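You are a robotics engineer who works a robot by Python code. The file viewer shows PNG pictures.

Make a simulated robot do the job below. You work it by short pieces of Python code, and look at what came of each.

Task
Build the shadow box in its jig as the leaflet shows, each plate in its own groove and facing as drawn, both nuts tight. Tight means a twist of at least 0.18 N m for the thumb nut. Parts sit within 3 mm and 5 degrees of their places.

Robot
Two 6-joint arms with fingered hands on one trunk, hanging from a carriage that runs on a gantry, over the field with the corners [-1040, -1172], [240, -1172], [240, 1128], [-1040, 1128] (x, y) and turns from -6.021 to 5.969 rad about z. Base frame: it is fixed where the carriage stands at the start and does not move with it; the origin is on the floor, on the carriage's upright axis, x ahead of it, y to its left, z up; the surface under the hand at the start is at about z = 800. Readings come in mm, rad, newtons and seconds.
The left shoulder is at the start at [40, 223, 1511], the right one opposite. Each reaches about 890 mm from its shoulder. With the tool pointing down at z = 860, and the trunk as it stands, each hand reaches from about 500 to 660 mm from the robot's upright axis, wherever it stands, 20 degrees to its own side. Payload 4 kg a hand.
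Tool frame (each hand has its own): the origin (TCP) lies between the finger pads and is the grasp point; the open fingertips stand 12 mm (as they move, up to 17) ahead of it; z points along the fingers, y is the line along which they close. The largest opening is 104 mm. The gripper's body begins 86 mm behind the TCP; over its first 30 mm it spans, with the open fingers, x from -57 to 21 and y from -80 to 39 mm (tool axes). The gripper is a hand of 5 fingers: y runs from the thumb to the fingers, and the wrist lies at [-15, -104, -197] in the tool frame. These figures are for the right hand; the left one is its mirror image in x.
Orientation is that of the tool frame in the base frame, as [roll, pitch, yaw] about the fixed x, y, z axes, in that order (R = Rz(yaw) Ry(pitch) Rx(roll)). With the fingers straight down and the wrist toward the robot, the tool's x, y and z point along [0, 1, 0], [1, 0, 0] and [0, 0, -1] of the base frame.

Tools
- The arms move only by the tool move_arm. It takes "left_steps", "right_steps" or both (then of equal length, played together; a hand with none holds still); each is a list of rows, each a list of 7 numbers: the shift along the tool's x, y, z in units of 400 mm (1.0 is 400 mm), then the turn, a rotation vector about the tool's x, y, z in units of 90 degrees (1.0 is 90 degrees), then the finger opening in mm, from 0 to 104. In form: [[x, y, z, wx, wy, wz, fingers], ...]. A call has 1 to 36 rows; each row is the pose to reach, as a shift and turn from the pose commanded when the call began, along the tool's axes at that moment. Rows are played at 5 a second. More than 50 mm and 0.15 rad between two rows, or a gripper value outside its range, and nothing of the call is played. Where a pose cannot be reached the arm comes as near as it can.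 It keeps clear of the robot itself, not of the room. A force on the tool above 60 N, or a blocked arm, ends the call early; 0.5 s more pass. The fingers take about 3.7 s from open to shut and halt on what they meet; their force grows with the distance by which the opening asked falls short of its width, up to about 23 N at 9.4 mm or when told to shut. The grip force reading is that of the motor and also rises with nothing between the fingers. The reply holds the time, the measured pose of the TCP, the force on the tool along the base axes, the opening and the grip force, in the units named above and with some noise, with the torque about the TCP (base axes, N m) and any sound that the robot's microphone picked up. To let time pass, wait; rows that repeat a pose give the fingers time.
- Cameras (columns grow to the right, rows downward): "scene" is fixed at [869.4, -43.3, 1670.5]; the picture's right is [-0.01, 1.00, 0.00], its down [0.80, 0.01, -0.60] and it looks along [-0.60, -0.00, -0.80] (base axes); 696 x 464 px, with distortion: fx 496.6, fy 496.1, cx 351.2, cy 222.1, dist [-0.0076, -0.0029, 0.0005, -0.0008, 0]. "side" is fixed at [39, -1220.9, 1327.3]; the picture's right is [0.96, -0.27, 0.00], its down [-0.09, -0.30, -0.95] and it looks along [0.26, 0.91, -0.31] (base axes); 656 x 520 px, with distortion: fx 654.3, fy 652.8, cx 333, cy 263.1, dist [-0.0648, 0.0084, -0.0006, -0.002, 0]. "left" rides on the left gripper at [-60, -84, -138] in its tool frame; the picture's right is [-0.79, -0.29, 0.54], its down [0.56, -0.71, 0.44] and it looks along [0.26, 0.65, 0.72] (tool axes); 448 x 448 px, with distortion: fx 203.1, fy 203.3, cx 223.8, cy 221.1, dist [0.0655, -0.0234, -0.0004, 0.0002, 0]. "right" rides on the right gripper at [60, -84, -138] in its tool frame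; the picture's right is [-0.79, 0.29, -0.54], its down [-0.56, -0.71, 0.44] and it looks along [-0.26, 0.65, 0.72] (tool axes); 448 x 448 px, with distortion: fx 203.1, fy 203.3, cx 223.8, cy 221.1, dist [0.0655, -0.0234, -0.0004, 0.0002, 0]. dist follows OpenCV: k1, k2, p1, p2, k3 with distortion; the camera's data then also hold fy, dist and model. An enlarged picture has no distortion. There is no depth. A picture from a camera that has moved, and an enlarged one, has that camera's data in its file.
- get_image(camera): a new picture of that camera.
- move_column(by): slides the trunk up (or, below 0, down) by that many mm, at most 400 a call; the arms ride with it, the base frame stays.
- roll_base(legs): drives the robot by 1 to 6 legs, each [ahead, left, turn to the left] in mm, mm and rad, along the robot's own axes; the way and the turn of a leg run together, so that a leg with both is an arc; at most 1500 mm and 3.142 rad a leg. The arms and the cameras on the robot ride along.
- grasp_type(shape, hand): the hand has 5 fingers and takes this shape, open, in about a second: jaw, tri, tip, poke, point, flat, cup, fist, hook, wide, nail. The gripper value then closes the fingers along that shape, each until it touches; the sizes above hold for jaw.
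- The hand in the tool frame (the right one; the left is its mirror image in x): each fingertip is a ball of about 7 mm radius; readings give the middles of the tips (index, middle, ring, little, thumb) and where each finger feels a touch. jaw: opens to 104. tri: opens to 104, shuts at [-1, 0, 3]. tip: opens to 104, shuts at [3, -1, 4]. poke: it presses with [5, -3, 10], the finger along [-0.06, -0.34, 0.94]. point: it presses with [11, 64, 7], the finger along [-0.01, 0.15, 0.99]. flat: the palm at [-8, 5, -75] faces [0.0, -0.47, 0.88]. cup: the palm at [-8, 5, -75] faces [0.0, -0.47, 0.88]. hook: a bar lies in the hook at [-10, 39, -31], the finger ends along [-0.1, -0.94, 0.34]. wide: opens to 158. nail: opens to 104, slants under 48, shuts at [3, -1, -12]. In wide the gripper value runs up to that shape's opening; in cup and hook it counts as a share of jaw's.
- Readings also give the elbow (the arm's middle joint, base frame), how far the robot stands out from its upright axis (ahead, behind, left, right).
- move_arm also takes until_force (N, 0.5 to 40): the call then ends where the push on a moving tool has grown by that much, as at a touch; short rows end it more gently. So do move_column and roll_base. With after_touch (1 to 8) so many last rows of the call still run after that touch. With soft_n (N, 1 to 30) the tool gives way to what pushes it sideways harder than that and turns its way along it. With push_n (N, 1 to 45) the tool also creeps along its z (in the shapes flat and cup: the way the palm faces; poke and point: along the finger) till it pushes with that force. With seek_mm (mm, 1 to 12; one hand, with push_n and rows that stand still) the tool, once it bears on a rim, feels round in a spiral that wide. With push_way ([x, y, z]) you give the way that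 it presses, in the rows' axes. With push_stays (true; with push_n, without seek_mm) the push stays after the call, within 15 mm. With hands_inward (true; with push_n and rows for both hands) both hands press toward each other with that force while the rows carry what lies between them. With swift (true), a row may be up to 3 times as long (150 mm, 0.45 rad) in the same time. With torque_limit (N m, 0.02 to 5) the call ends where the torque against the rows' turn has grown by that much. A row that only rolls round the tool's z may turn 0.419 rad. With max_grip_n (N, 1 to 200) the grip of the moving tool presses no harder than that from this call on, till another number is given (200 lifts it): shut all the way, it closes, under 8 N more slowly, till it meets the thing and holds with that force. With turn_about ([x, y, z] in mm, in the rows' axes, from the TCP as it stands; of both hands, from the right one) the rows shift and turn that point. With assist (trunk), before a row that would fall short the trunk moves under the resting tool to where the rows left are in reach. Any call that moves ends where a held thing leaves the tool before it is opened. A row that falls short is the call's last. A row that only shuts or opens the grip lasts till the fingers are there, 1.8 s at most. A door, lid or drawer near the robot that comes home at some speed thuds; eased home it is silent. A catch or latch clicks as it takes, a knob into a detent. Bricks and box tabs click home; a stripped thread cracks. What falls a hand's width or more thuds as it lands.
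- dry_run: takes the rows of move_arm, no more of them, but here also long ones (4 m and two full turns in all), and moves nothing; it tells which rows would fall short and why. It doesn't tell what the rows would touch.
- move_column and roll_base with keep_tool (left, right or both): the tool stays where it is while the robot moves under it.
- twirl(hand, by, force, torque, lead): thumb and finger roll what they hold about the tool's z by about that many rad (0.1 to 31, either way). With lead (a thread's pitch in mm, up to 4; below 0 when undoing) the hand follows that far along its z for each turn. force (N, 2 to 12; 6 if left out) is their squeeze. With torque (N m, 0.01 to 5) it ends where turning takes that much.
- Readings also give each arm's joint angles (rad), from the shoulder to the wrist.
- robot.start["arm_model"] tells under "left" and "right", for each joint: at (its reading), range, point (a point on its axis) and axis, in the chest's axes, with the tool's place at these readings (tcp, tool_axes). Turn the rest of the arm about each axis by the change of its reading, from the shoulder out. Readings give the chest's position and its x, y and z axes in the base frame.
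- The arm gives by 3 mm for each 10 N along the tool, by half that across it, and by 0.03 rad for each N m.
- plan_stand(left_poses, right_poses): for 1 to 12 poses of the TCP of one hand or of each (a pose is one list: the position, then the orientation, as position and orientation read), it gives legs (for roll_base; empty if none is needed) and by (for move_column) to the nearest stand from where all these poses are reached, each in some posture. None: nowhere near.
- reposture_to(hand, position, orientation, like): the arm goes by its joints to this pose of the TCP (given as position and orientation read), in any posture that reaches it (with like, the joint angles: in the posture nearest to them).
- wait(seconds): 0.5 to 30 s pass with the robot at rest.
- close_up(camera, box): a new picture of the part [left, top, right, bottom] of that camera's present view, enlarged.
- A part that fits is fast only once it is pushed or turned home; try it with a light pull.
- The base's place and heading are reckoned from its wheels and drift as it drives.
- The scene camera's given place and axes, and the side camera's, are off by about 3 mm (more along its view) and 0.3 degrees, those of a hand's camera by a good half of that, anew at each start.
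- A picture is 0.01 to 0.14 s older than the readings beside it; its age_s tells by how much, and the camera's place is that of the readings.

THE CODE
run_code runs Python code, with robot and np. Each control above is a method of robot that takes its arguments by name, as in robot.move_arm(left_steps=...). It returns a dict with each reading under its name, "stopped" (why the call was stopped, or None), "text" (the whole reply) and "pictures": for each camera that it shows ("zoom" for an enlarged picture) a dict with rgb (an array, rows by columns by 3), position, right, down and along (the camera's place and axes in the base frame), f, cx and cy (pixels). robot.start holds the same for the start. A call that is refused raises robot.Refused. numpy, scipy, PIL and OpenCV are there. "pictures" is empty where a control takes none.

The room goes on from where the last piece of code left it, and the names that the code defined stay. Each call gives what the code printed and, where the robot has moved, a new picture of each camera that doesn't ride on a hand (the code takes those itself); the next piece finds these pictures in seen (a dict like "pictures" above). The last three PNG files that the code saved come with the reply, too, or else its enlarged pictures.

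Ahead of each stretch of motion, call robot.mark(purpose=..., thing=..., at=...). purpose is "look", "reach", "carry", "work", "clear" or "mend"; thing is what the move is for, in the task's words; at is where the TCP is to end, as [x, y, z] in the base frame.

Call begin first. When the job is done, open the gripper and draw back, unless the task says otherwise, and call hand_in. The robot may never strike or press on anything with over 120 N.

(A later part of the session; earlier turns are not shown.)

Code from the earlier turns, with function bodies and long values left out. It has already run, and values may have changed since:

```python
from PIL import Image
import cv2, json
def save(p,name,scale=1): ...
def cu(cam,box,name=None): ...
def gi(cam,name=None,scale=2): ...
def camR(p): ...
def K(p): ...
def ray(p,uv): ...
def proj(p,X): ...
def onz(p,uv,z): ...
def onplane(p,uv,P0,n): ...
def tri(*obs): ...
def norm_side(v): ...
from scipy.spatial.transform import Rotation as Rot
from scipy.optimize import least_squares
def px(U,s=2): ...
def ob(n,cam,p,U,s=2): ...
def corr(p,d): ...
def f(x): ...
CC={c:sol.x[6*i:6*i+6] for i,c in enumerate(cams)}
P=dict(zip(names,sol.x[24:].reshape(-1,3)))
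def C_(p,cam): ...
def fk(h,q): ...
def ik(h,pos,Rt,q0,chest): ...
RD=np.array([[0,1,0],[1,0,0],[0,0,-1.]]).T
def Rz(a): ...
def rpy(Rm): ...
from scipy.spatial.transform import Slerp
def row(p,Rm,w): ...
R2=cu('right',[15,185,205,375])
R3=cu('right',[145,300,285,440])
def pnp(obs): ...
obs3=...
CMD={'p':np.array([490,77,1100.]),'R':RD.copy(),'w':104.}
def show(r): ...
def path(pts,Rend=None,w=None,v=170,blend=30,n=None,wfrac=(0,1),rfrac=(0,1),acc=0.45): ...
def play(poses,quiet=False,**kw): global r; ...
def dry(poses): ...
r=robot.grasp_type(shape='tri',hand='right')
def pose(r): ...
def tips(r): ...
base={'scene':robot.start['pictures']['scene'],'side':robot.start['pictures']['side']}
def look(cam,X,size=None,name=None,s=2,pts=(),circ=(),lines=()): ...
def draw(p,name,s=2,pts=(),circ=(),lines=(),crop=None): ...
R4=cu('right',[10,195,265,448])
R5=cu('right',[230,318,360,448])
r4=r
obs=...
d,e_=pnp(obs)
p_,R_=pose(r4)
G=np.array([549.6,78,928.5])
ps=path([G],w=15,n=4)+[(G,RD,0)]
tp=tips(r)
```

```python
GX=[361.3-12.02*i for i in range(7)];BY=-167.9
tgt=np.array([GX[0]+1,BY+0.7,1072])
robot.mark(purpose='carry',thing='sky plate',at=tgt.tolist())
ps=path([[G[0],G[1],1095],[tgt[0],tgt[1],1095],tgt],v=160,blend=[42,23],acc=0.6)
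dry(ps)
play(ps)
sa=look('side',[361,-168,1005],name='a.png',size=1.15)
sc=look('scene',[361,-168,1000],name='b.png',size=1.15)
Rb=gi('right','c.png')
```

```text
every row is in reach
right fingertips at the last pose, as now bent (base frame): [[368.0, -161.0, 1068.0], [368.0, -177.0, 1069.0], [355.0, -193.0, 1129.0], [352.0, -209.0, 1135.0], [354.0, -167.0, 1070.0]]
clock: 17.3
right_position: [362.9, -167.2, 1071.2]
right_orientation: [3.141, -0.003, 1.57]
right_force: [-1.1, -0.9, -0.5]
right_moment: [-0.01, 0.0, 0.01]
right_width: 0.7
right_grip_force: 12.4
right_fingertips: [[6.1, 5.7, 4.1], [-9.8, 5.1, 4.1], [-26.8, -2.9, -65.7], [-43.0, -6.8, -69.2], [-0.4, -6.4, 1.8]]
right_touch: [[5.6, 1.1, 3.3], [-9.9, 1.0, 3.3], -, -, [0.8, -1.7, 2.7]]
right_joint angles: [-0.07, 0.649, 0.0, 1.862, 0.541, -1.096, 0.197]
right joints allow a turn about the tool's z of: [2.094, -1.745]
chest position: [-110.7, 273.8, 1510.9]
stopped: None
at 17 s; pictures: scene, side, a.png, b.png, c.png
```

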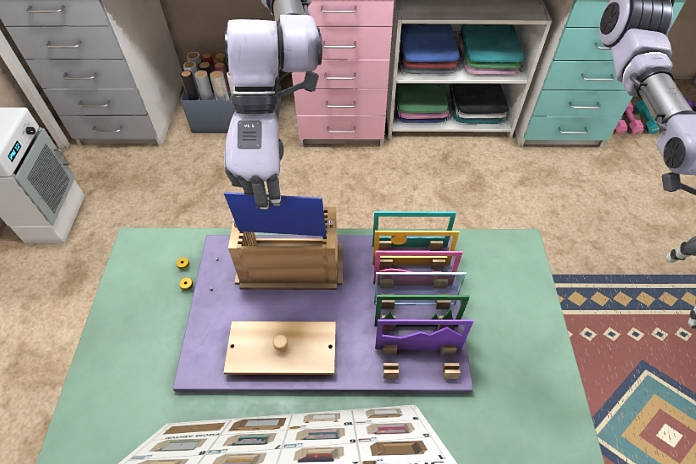

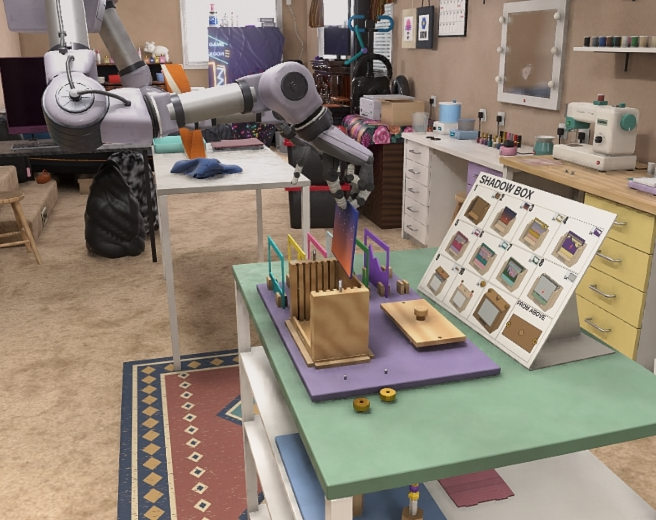

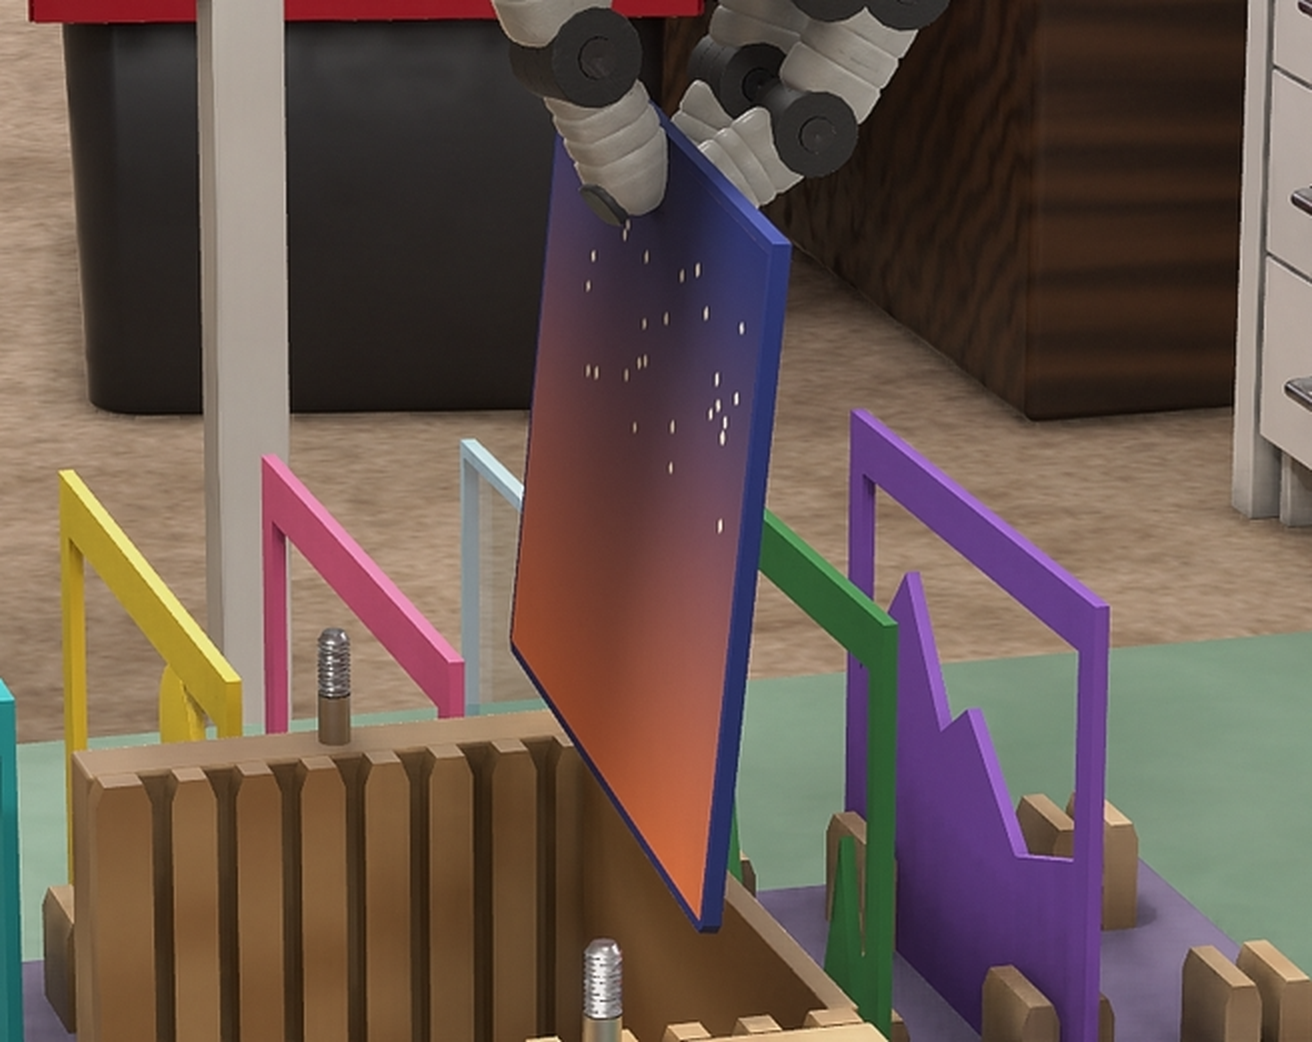

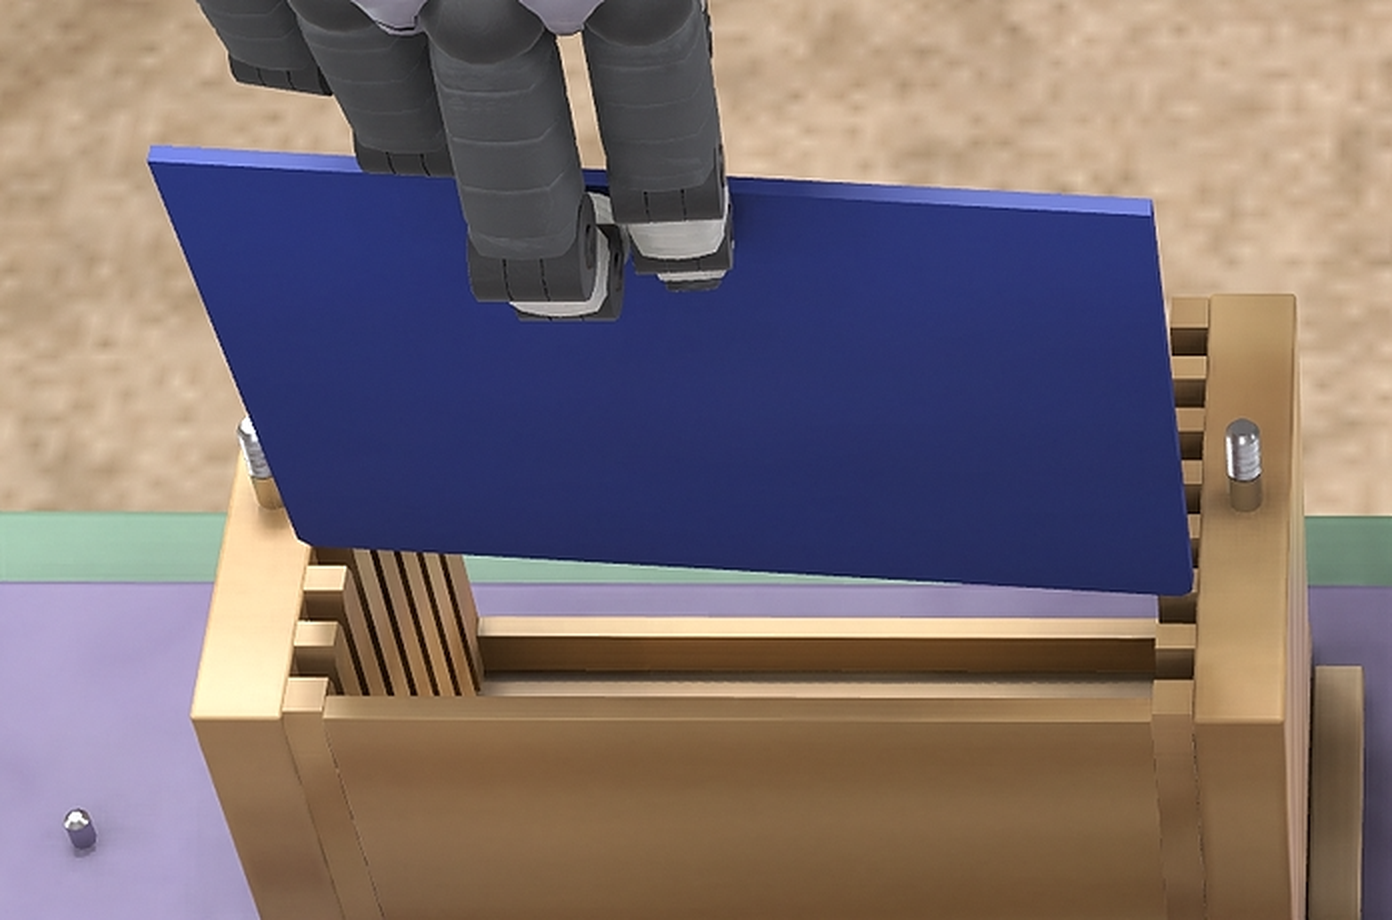

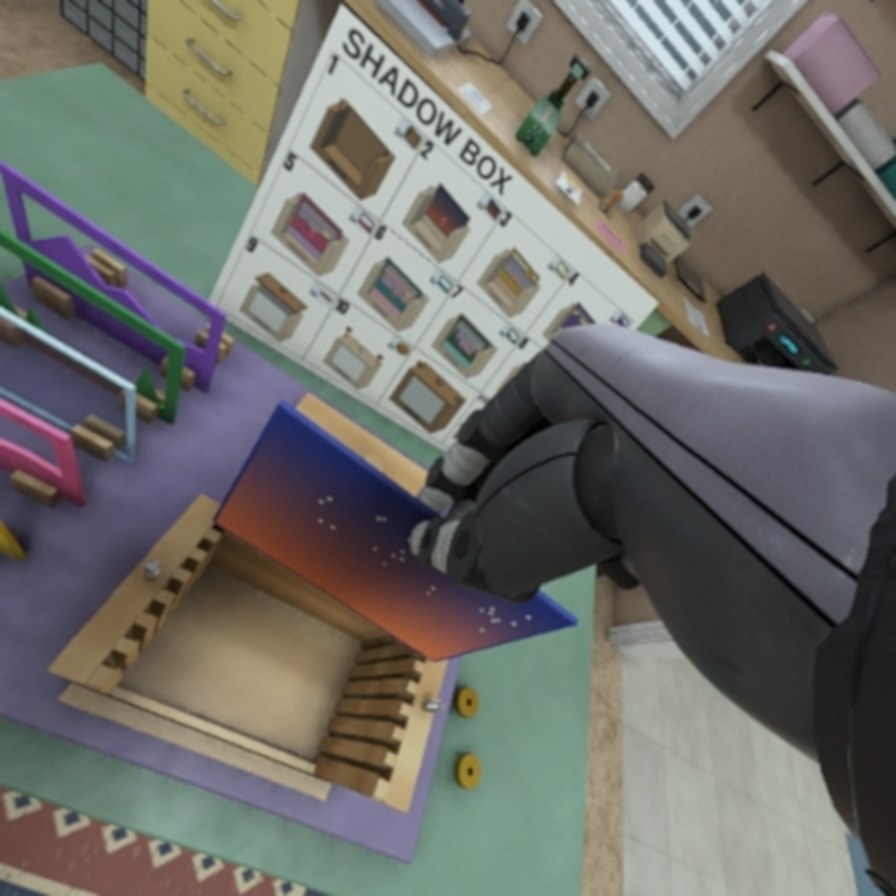

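```python
from scipy.ndimage import map_coordinates,gaussian_filter
PH=115.
def T_(x,L): return np.array(L,float)@Rot.from_rotvec(x[3:]).as_matrix().T+x[:3]
def fitpts(obs,x0):
    s=least_squares(lambda x:np.concatenate([proj(p,T_(x,L))-px(u) for p,L,u in obs]),x0,x_scale=[1,1,1,.01,.01,.01]);print('rms px',np.sqrt(np.mean(s.fun**2)));return s.x
EDG={'scene':[((-1.5,-76,PH),(-1.5,-50,PH)),((-1.5,20,PH),(-1.5,76,PH)),((1.5,-72,0),(1.5,72,0)),((1.5,-78,6),(1.5,-78,PH-3)),((-1.5,78,6),(-1.5,78,PH-3))],
     'side':[((1.5,-78,5),(1.5,-78,PH-2)),((-1.5,78,5),(-1.5,78,PH-25)),((-1.5,-70,0),(-1.5,70,0)),((1.5,-76,PH),(1.5,-45,PH))]}
def edgefit(ims,x0,EDG=EDG,ranges=(3,2,1.5),verbose=True):
    x=np.array(x0,float);sm={c:gaussian_filter(p['rgb'].astype(float),(.6,.6,0)) for c,p in ims.items()}
    for rg in ranges:
        M=[]
        for c,p in ims.items():
            for a,b in EDG[c]:
                n=int(np.linalg.norm(np.subtract(a,b))/3)+2;Ls=np.linspace(a,b,n);uv=proj(p,T_(x,Ls))
                t=uv[-1]-uv[0];t/=np.linalg.norm(t);nn=np.array([-t[1],t[0]]);ds=np.arange(-rg-.5,rg+.51,.25)
                ok=(uv[:,0]>6)&(uv[:,1]>6)&(uv[:,0]<p['rgb'].shape[1]-7)&(uv[:,1]<p['rgb'].shape[0]-7)
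                prof=0
                for k in(-2,-1,0,1,2):
                    q=uv[:,None,:]+ds[None,:,None]*nn+k*t
                    prof=prof+np.stack([map_coordinates(sm[c][...,j],[q[...,1],q[...,0]],order=1,mode='nearest') for j in range(3)],-1)/5
                g=np.linalg.norm(prof[:,4:]-prof[:,:-4],axis=2);k=g.argmax(1);dd=ds[2:-2][k]
                ok&=(g.max(1)>8)&(k>0)&(k<g.shape[1]-1)
                if ok.sum()>=2: M.append((p,Ls[ok],nn,(uv@nn+dd)[ok],n))
        fn=lambda x:np.concatenate([proj(p,T_(x,L))@nn-v for p,L,nn,v,n in M])
        s=least_squares(fn,x,x_scale=[1,1,1,.01,.01,.01],loss='soft_l1',f_scale=.4);x=s.x
    if verbose: print('edges',[(f'{len(L)}/{n}',round(float(np.median(proj(p,T_(x,L))@nn-v)),2)) for p,L,nn,v,n in M],'rms',round(np.sqrt(np.mean(s.fun**2)),2))
    return x
def pp(x): print('plate bottom',x[:3],'deg',np.degrees(x[3:]),'corners',T_(x,[(0,-78,0),(0,78,0)]).ravel())
def inhand(x,r):
    p,Rm=pose(r);return Rm.T@(x[:3]-p),Rm.T@Rot.from_rotvec(x[3:]).as_matrix()
def predict(H,r):
    p,Rm=pose(r);return np.r_[p+Rm@H[0],Rot.from_matrix(Rm@H[1]).as_rotvec()]
def ovl(x,sa,sc):
    draw(sa,'a.png',lines=[T_(x,e) for e in EDG['side']]);draw(sc,'b.png',lines=[T_(x,e) for e in EDG['scene']])
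x=fitpts([(sc,(-1.5,-78,PH),(149,145)),(sc,(1.5,-78,PH),(148,162)),(sc,(-1.5,78,PH),(1152,199)),(sc,(1.5,78,PH),(1151,215)),(sc,(1.5,-76,0),(310,545)),(sc,(1.5,76,0),(1181,596)),(sa,(-1.5,-78,PH),(772,247)),(sa,(1.5,-78,PH),(791,245)),(sa,(1.5,-78,2),(721,925)),(sa,(-1.5,78,2),(510,641))],[355,-168,958,0,0,0]);pp(x)
x=edgefit({'scene':sc,'side':sa},x);pp(x);ovl(x,sa,sc)
H=inhand(x,r);print(H)
```

```text
rms px 0.7385932926594777
plate bottom [ 352.2  -166.48  959.91] deg [ 0.52  5.07 -4.01] corners [ 346.72 -244.29  959.45  357.68  -88.67  960.38]
edges [('10/10', 0.43), ('20/20', 0.28), ('50/50', 0.23), ('37/37', -0.23), ('36/37', -0.01), ('38/38', -0.54), ('30/30', -0.54), ('30/48', 0.12), ('12/12', 0.61)] rms 0.4
plate bottom [ 352.38 -166.25  960.54] deg [ 0.57  5.16 -4.1 ] corners [ 346.77 -244.04  960.01  357.98  -88.45  961.07]
(array([  0.61, -10.59, 110.66]), array([[-0.07,  1.  , -0.01],
       [ 0.99,  0.07,  0.09],
       [ 0.09, -0.  , -1.  ]]))
at 17 s; pictures: a.png, b.png
```

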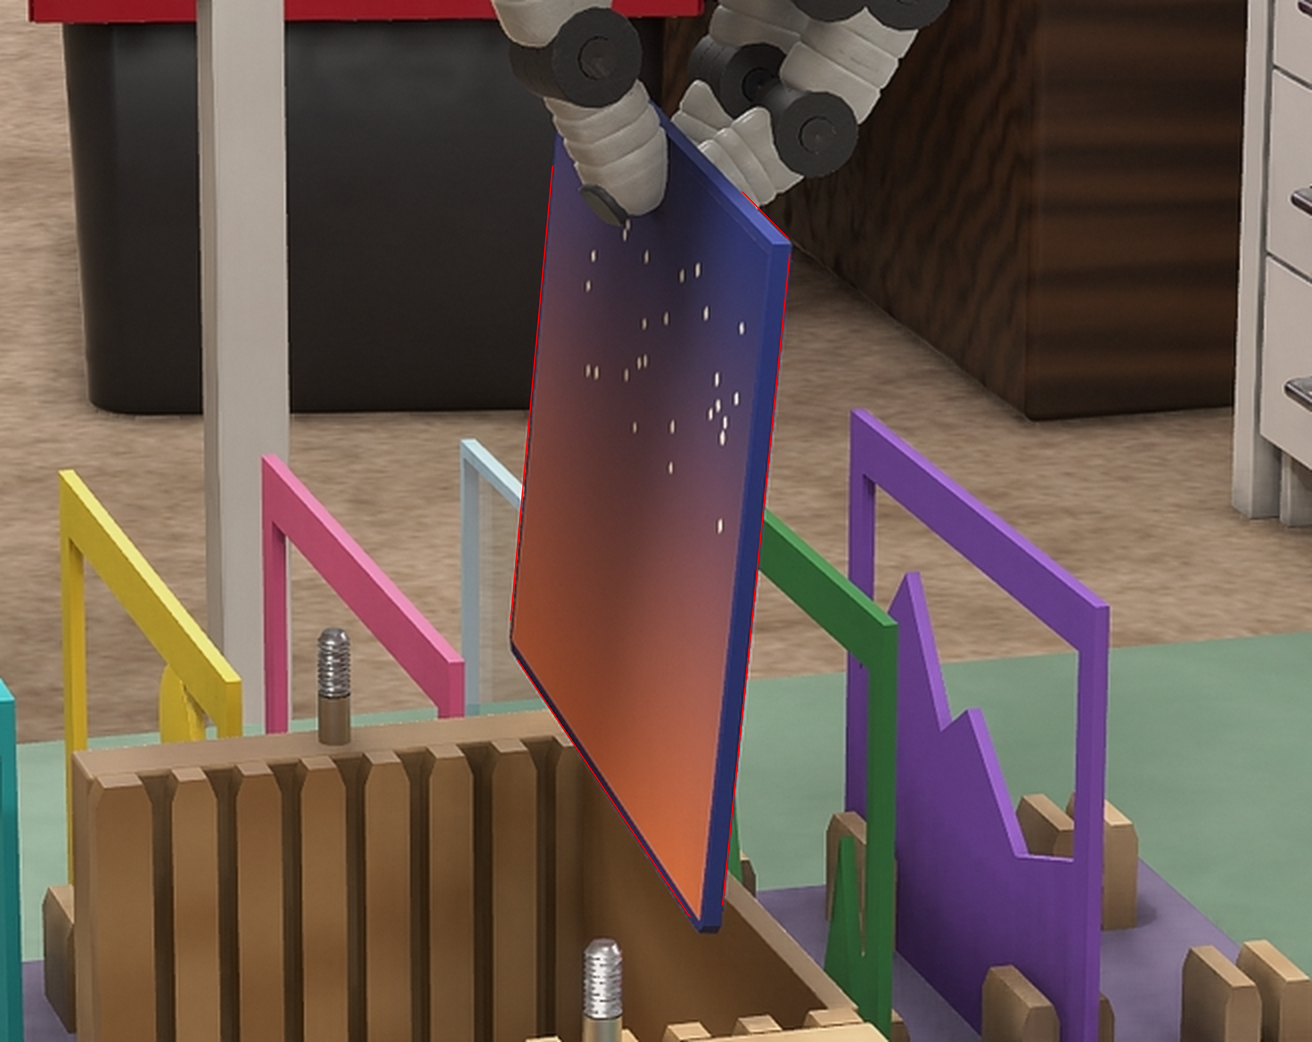

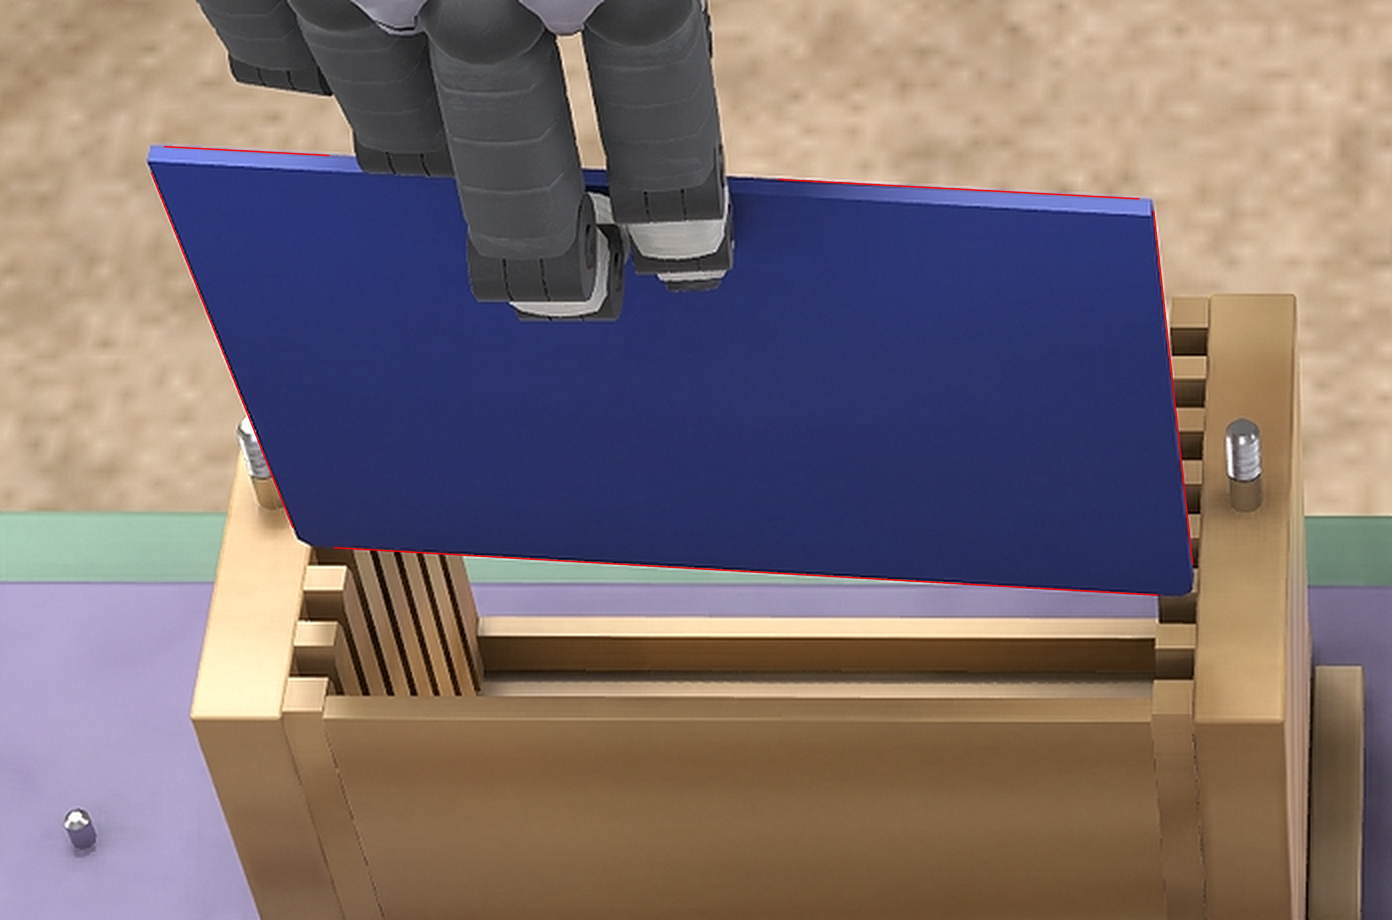

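```python
def cmd_for(x,goal):
    dR=Rot.from_rotvec(x[3:]).as_matrix().T
    return np.array(goal)+dR@(CMD['p']-x[:3]),dR@CMD['R']
def measure(H,ranges=(5,3,2,1.5),ED=None):
    global sa,sc
    x=predict(H,r)
    sa=look('side',x[:3]+[0,0,48],size=1.15);sc=look('scene',x[:3]+[0,0,45],size=1.15)
    print('pred',end=' ');pp(x)
    x=edgefit({'scene':sc,'side':sa},x,EDG=ED or EDG,ranges=ranges);pp(x);ovl(x,sa,sc);return x
p1,R1_=cmd_for(x,[GX[0],BY,947.5])
robot.mark(purpose='carry',thing='sky plate',at=p1.tolist())
play(path([p1],Rend=R1_,n=4))
x=measure(H)
```

```text
clock: 18.6
right_position: [361.7, -168.1, 1058.6]
right_orientation: [3.052, 0.014, 1.643]
right_force: [0.2, 0.4, -0.5]
right_moment: [0.0, 0.01, -0.03]
right_width: 0.7
right_grip_force: 12.1
right_fingertips: [[6.1, 5.7, 4.1], [-9.8, 5.1, 4.1], [-26.8, -2.9, -65.7], [-43.0, -6.8, -69.2], [-0.4, -6.4, 1.8]]
right_touch: [[5.8, 0.5, 3.4], [-10.3, -0.3, 3.6], -, -, [-0.3, -2.2, 3.3]]
right_joint angles: [-0.138, 0.668, 0.0, 1.852, 0.565, -0.925, 0.124]
right joints allow a turn about the tool's z of: [2.269, -1.92]
chest position: [-110.6, 273.8, 1510.9]
stopped: None
pred plate bottom [ 361.12 -169.09  947.44] deg [-0.22  0.02  0.1 ] corners [ 361.26 -247.09  947.74  360.99  -91.09  947.14]
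edges [('10/10', -0.56), ('20/20', -0.38), ('50/50', -0.03), ('37/37', -0.02), ('36/37', 0.18), ('37/38', 0.44), ('12/30', 0.92), ('48/48', -0.22)] rms 0.43
plate bottom [ 361.68 -168.95  948.89] deg [-0.23  0.15  0.01] corners [ 361.7  -246.95  949.2   361.67  -90.95  948.57]
at 19 s; pictures: scene, side, a.png, b.png
```

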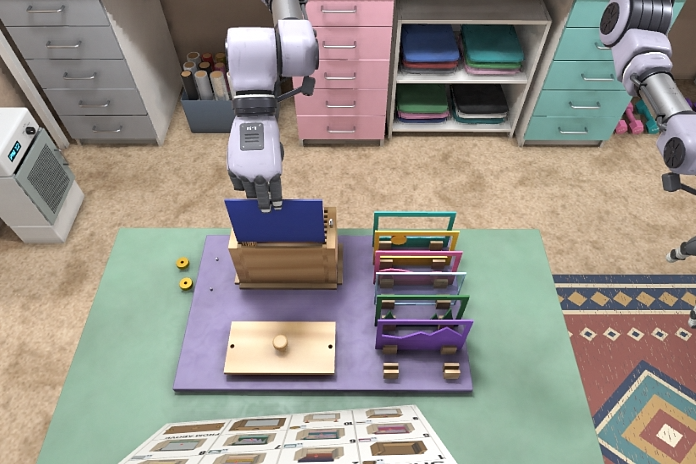

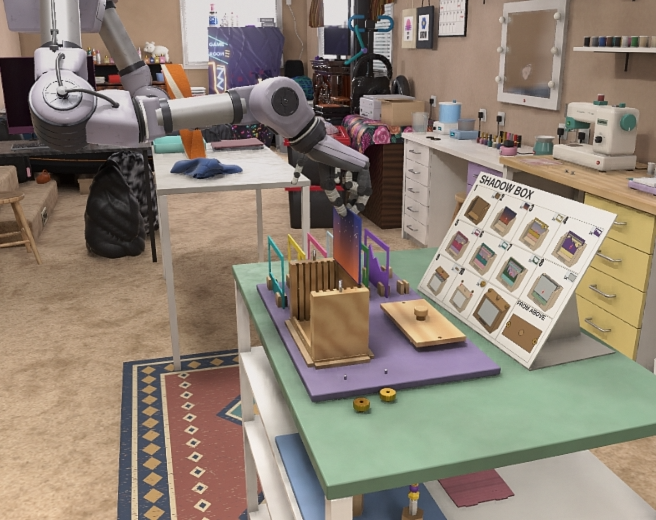

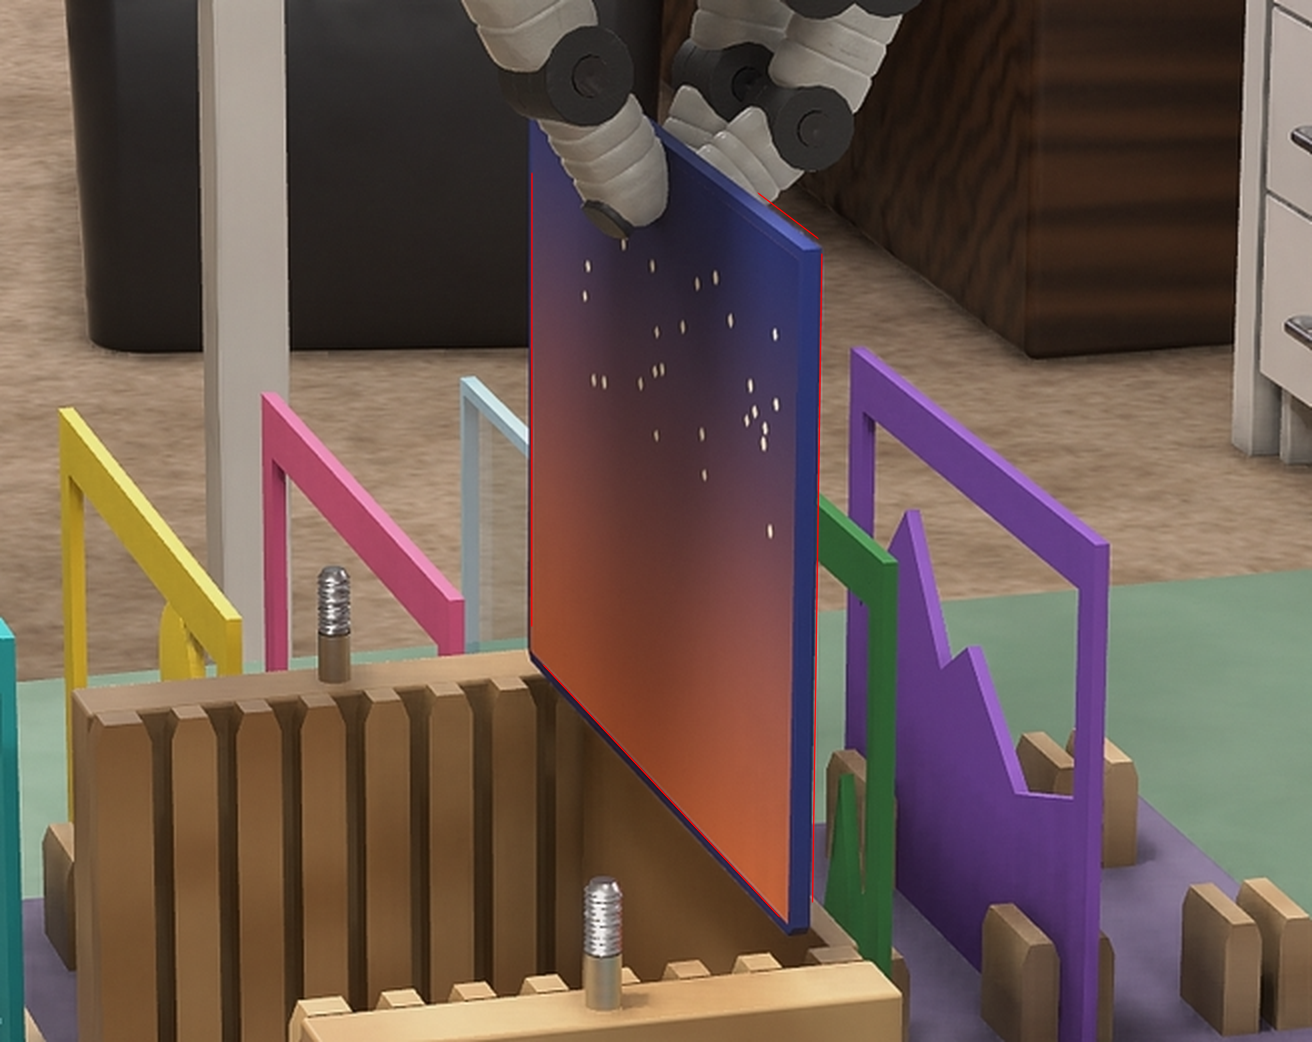

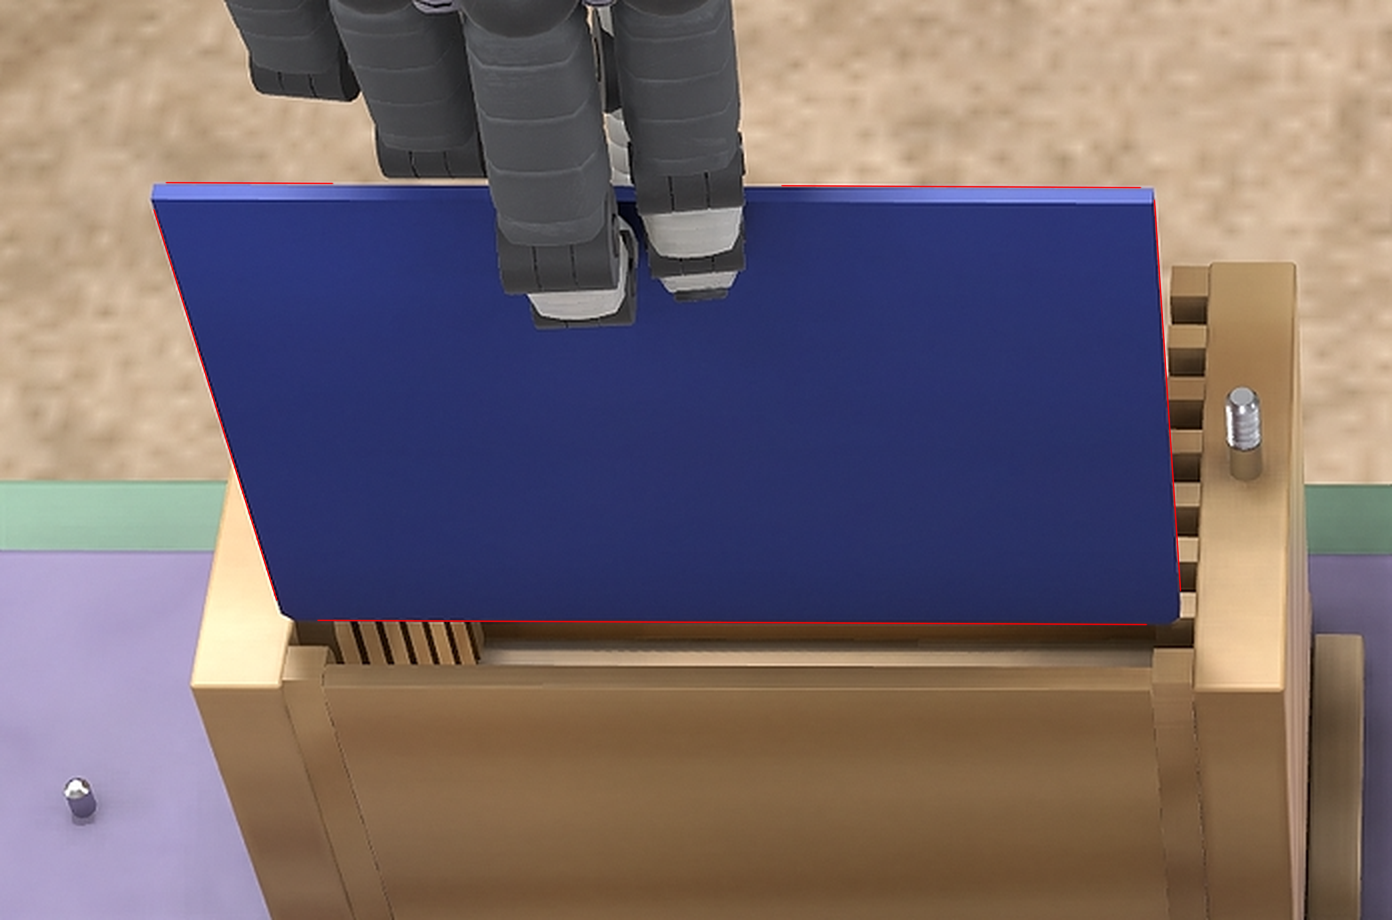

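```python
x=edgefit({'scene':sc,'side':sa},predict(H,r),ranges=(1.5,1.5));pp(x);H=inhand(x,r)
p1,R1_=cmd_for(x,[GX[0],BY,944.5])
robot.mark(purpose='carry',thing='sky plate',at=[p1[0],p1[1],957])
ps=[(p1+[0,0,-d],R1_,0) for d in (0,3,7,12,17)]
play(ps,until_force=4)
if not r['stopped']:
    play(path([[p1[0],p1[1],959]],v=70))
sa=look('side',[340,-168,950],name='a.png');sc=look('scene',[340,-168,940],name='b.png')
```

```text
edges [('10/10', 0.76), ('20/20', 0.14), ('50/50', -0.05), ('37/37', -0.03), ('35/37', -0.18), ('38/38', -0.28), ('29/30', -0.07), ('48/48', 0.28), ('12/12', 0.01)] rms 0.34
plate bottom [ 361.04 -169.12  947.98] deg [-0.25  0.27  0.15] corners [ 361.25 -247.12  948.32  360.84  -91.12  947.64]
clock: 20.0
right_position: [361.6, -166.6, 1038.2]
right_orientation: [3.047, 0.01, 1.641]
right_force: [-0.7, 0.4, -0.1]
right_moment: [0.01, 0.02, 0.05]
right_width: 0.8
right_grip_force: 11.4
right_fingertips: [[6.1, 5.7, 4.1], [-9.8, 5.1, 4.1], [-26.8, -2.9, -65.7], [-43.0, -6.8, -69.2], [-0.4, -6.4, 1.8]]
right_touch: [[6.1, 0.5, 3.7], [-9.9, 0.2, 2.2], -, -, [0.6, -1.9, 2.5]]
right_joint angles: [-0.134, 0.623, 0.0, 1.801, 0.553, -0.885, 0.082]
right joints allow a turn about the tool's z of: [2.443, -1.92]
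chest position: [-110.7, 273.8, 1510.9]
stopped: None
clock: 21.9
right_position: [360.5, -167.5, 957.4]
right_orientation: [3.047, 0.008, 1.641]
right_force: [0.5, 0.7, -1.4]
right_moment: [0.0, -0.01, 0.02]
right_width: 0.8
right_grip_force: 11.7
right_fingertips: [[6.1, 5.7, 4.1], [-9.8, 5.1, 4.1], [-26.8, -2.9, -65.7], [-43.0, -6.8, -69.2], [-0.4, -6.4, 1.8]]
right_touch: [[6.3, 0.8, 3.0], [-9.8, 0.2, 3.4], -, -, [-0.2, -2.5, 3.0]]
right_joint angles: [-0.08, 0.485, 0.0, 1.553, 0.553, -0.738, -0.113]
right joints allow a turn about the tool's z of: [3.316, -1.92]
chest position: [-110.7, 273.9, 1510.9]
stopped: None
at 22 s; pictures: scene, side, a.png, b.png
```

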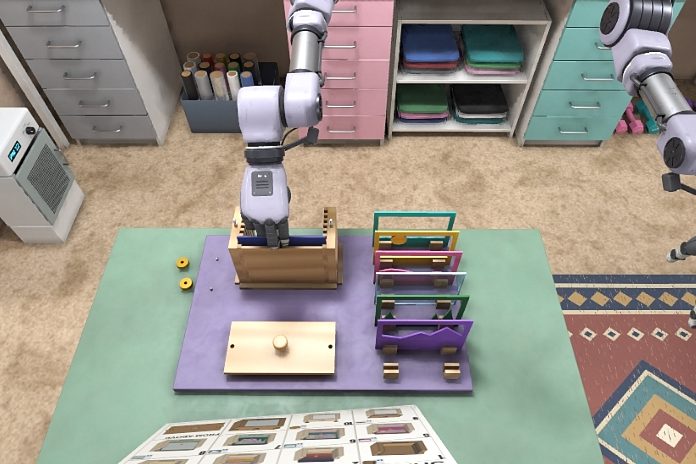

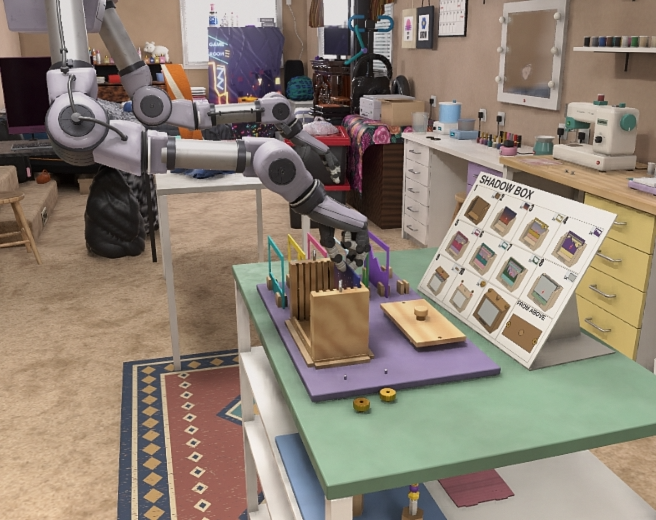

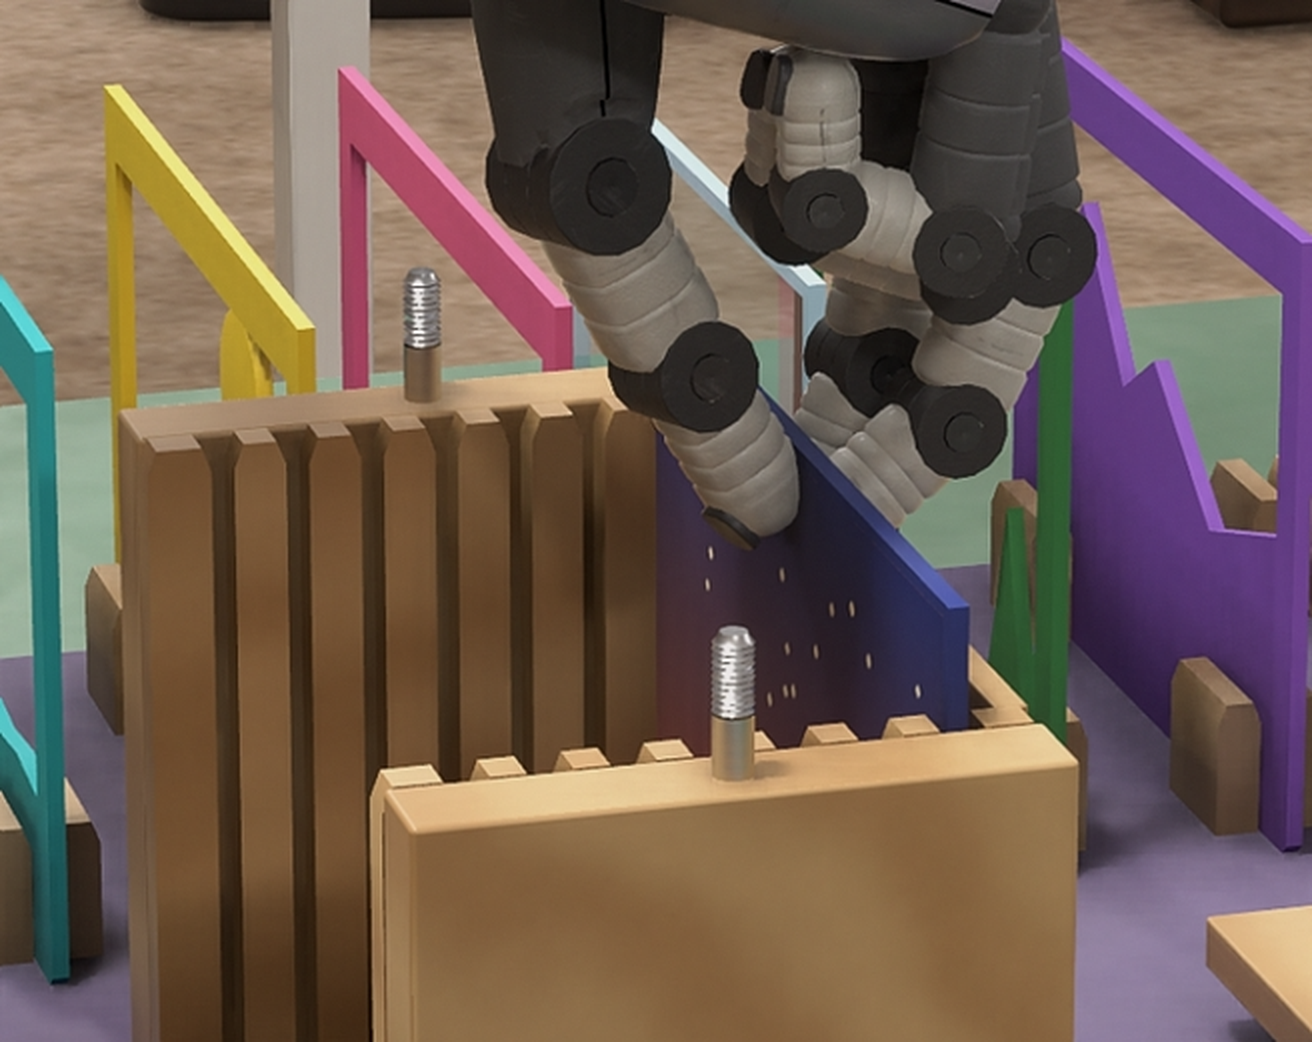

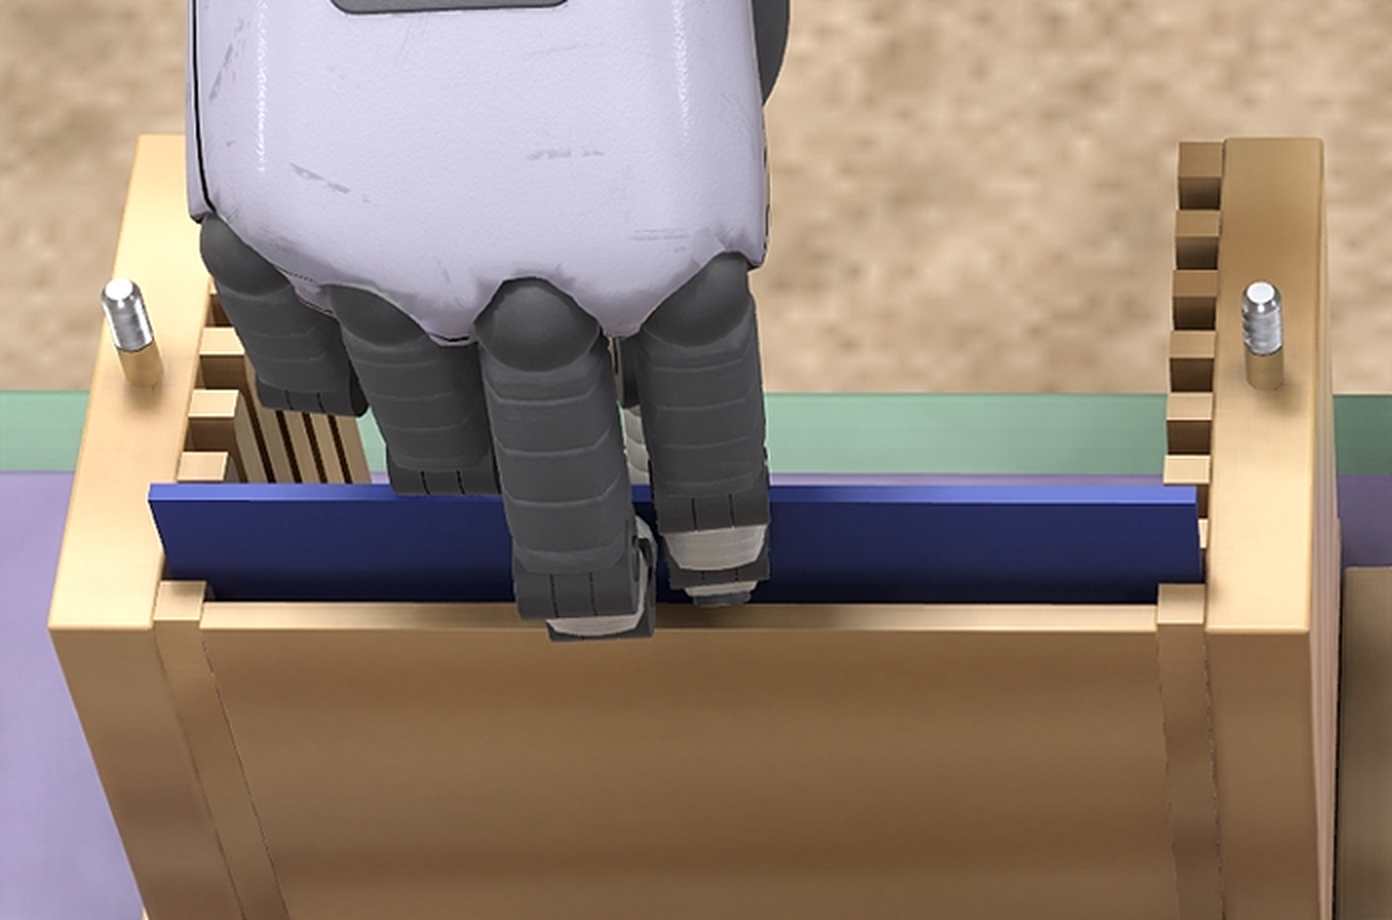

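```python
robot.mark(purpose='clear',thing='sky plate',at=CMD['p'].tolist())
play([(CMD['p'],CMD['R'],12)])
def seat_view(i):
    global sa,sc
    pts=[(GX[i]+s*1.5,BY+t*78,942.3) for s in(-1,1) for t in(-1,1)]
    sa=look('side',[330,-168,945],name='a.png',pts=pts);sc=look('scene',[335,-168,940],name='b.png',pts=pts)
seat_view(0)
```

```text
clock: 23.4
right_position: [360.6, -167.5, 957.6]
right_orientation: [3.047, 0.008, 1.641]
right_force: [0.3, 0.0, -0.1]
right_mean force: [0.12, -0.07, -0.2]
right_moment: [-0.03, -0.02, 0.01]
right_width: 12.7
right_grip_force: 0.0
right_fingertips: [[7.3, 13.2, 4.3], [-10.4, 12.5, 4.5], [-26.0, -7.6, -57.3], [-41.5, -8.9, -63.1], [0.0, -13.0, 2.1]]
right_joint angles: [-0.08, 0.485, 0.0, 1.553, 0.552, -0.738, -0.112]
right joints allow a turn about the tool's z of: [3.316, -1.92]
chest position: [-110.7, 273.8, 1510.9]
stopped: None
at 23 s; pictures: scene, side, a.png, b.png
```

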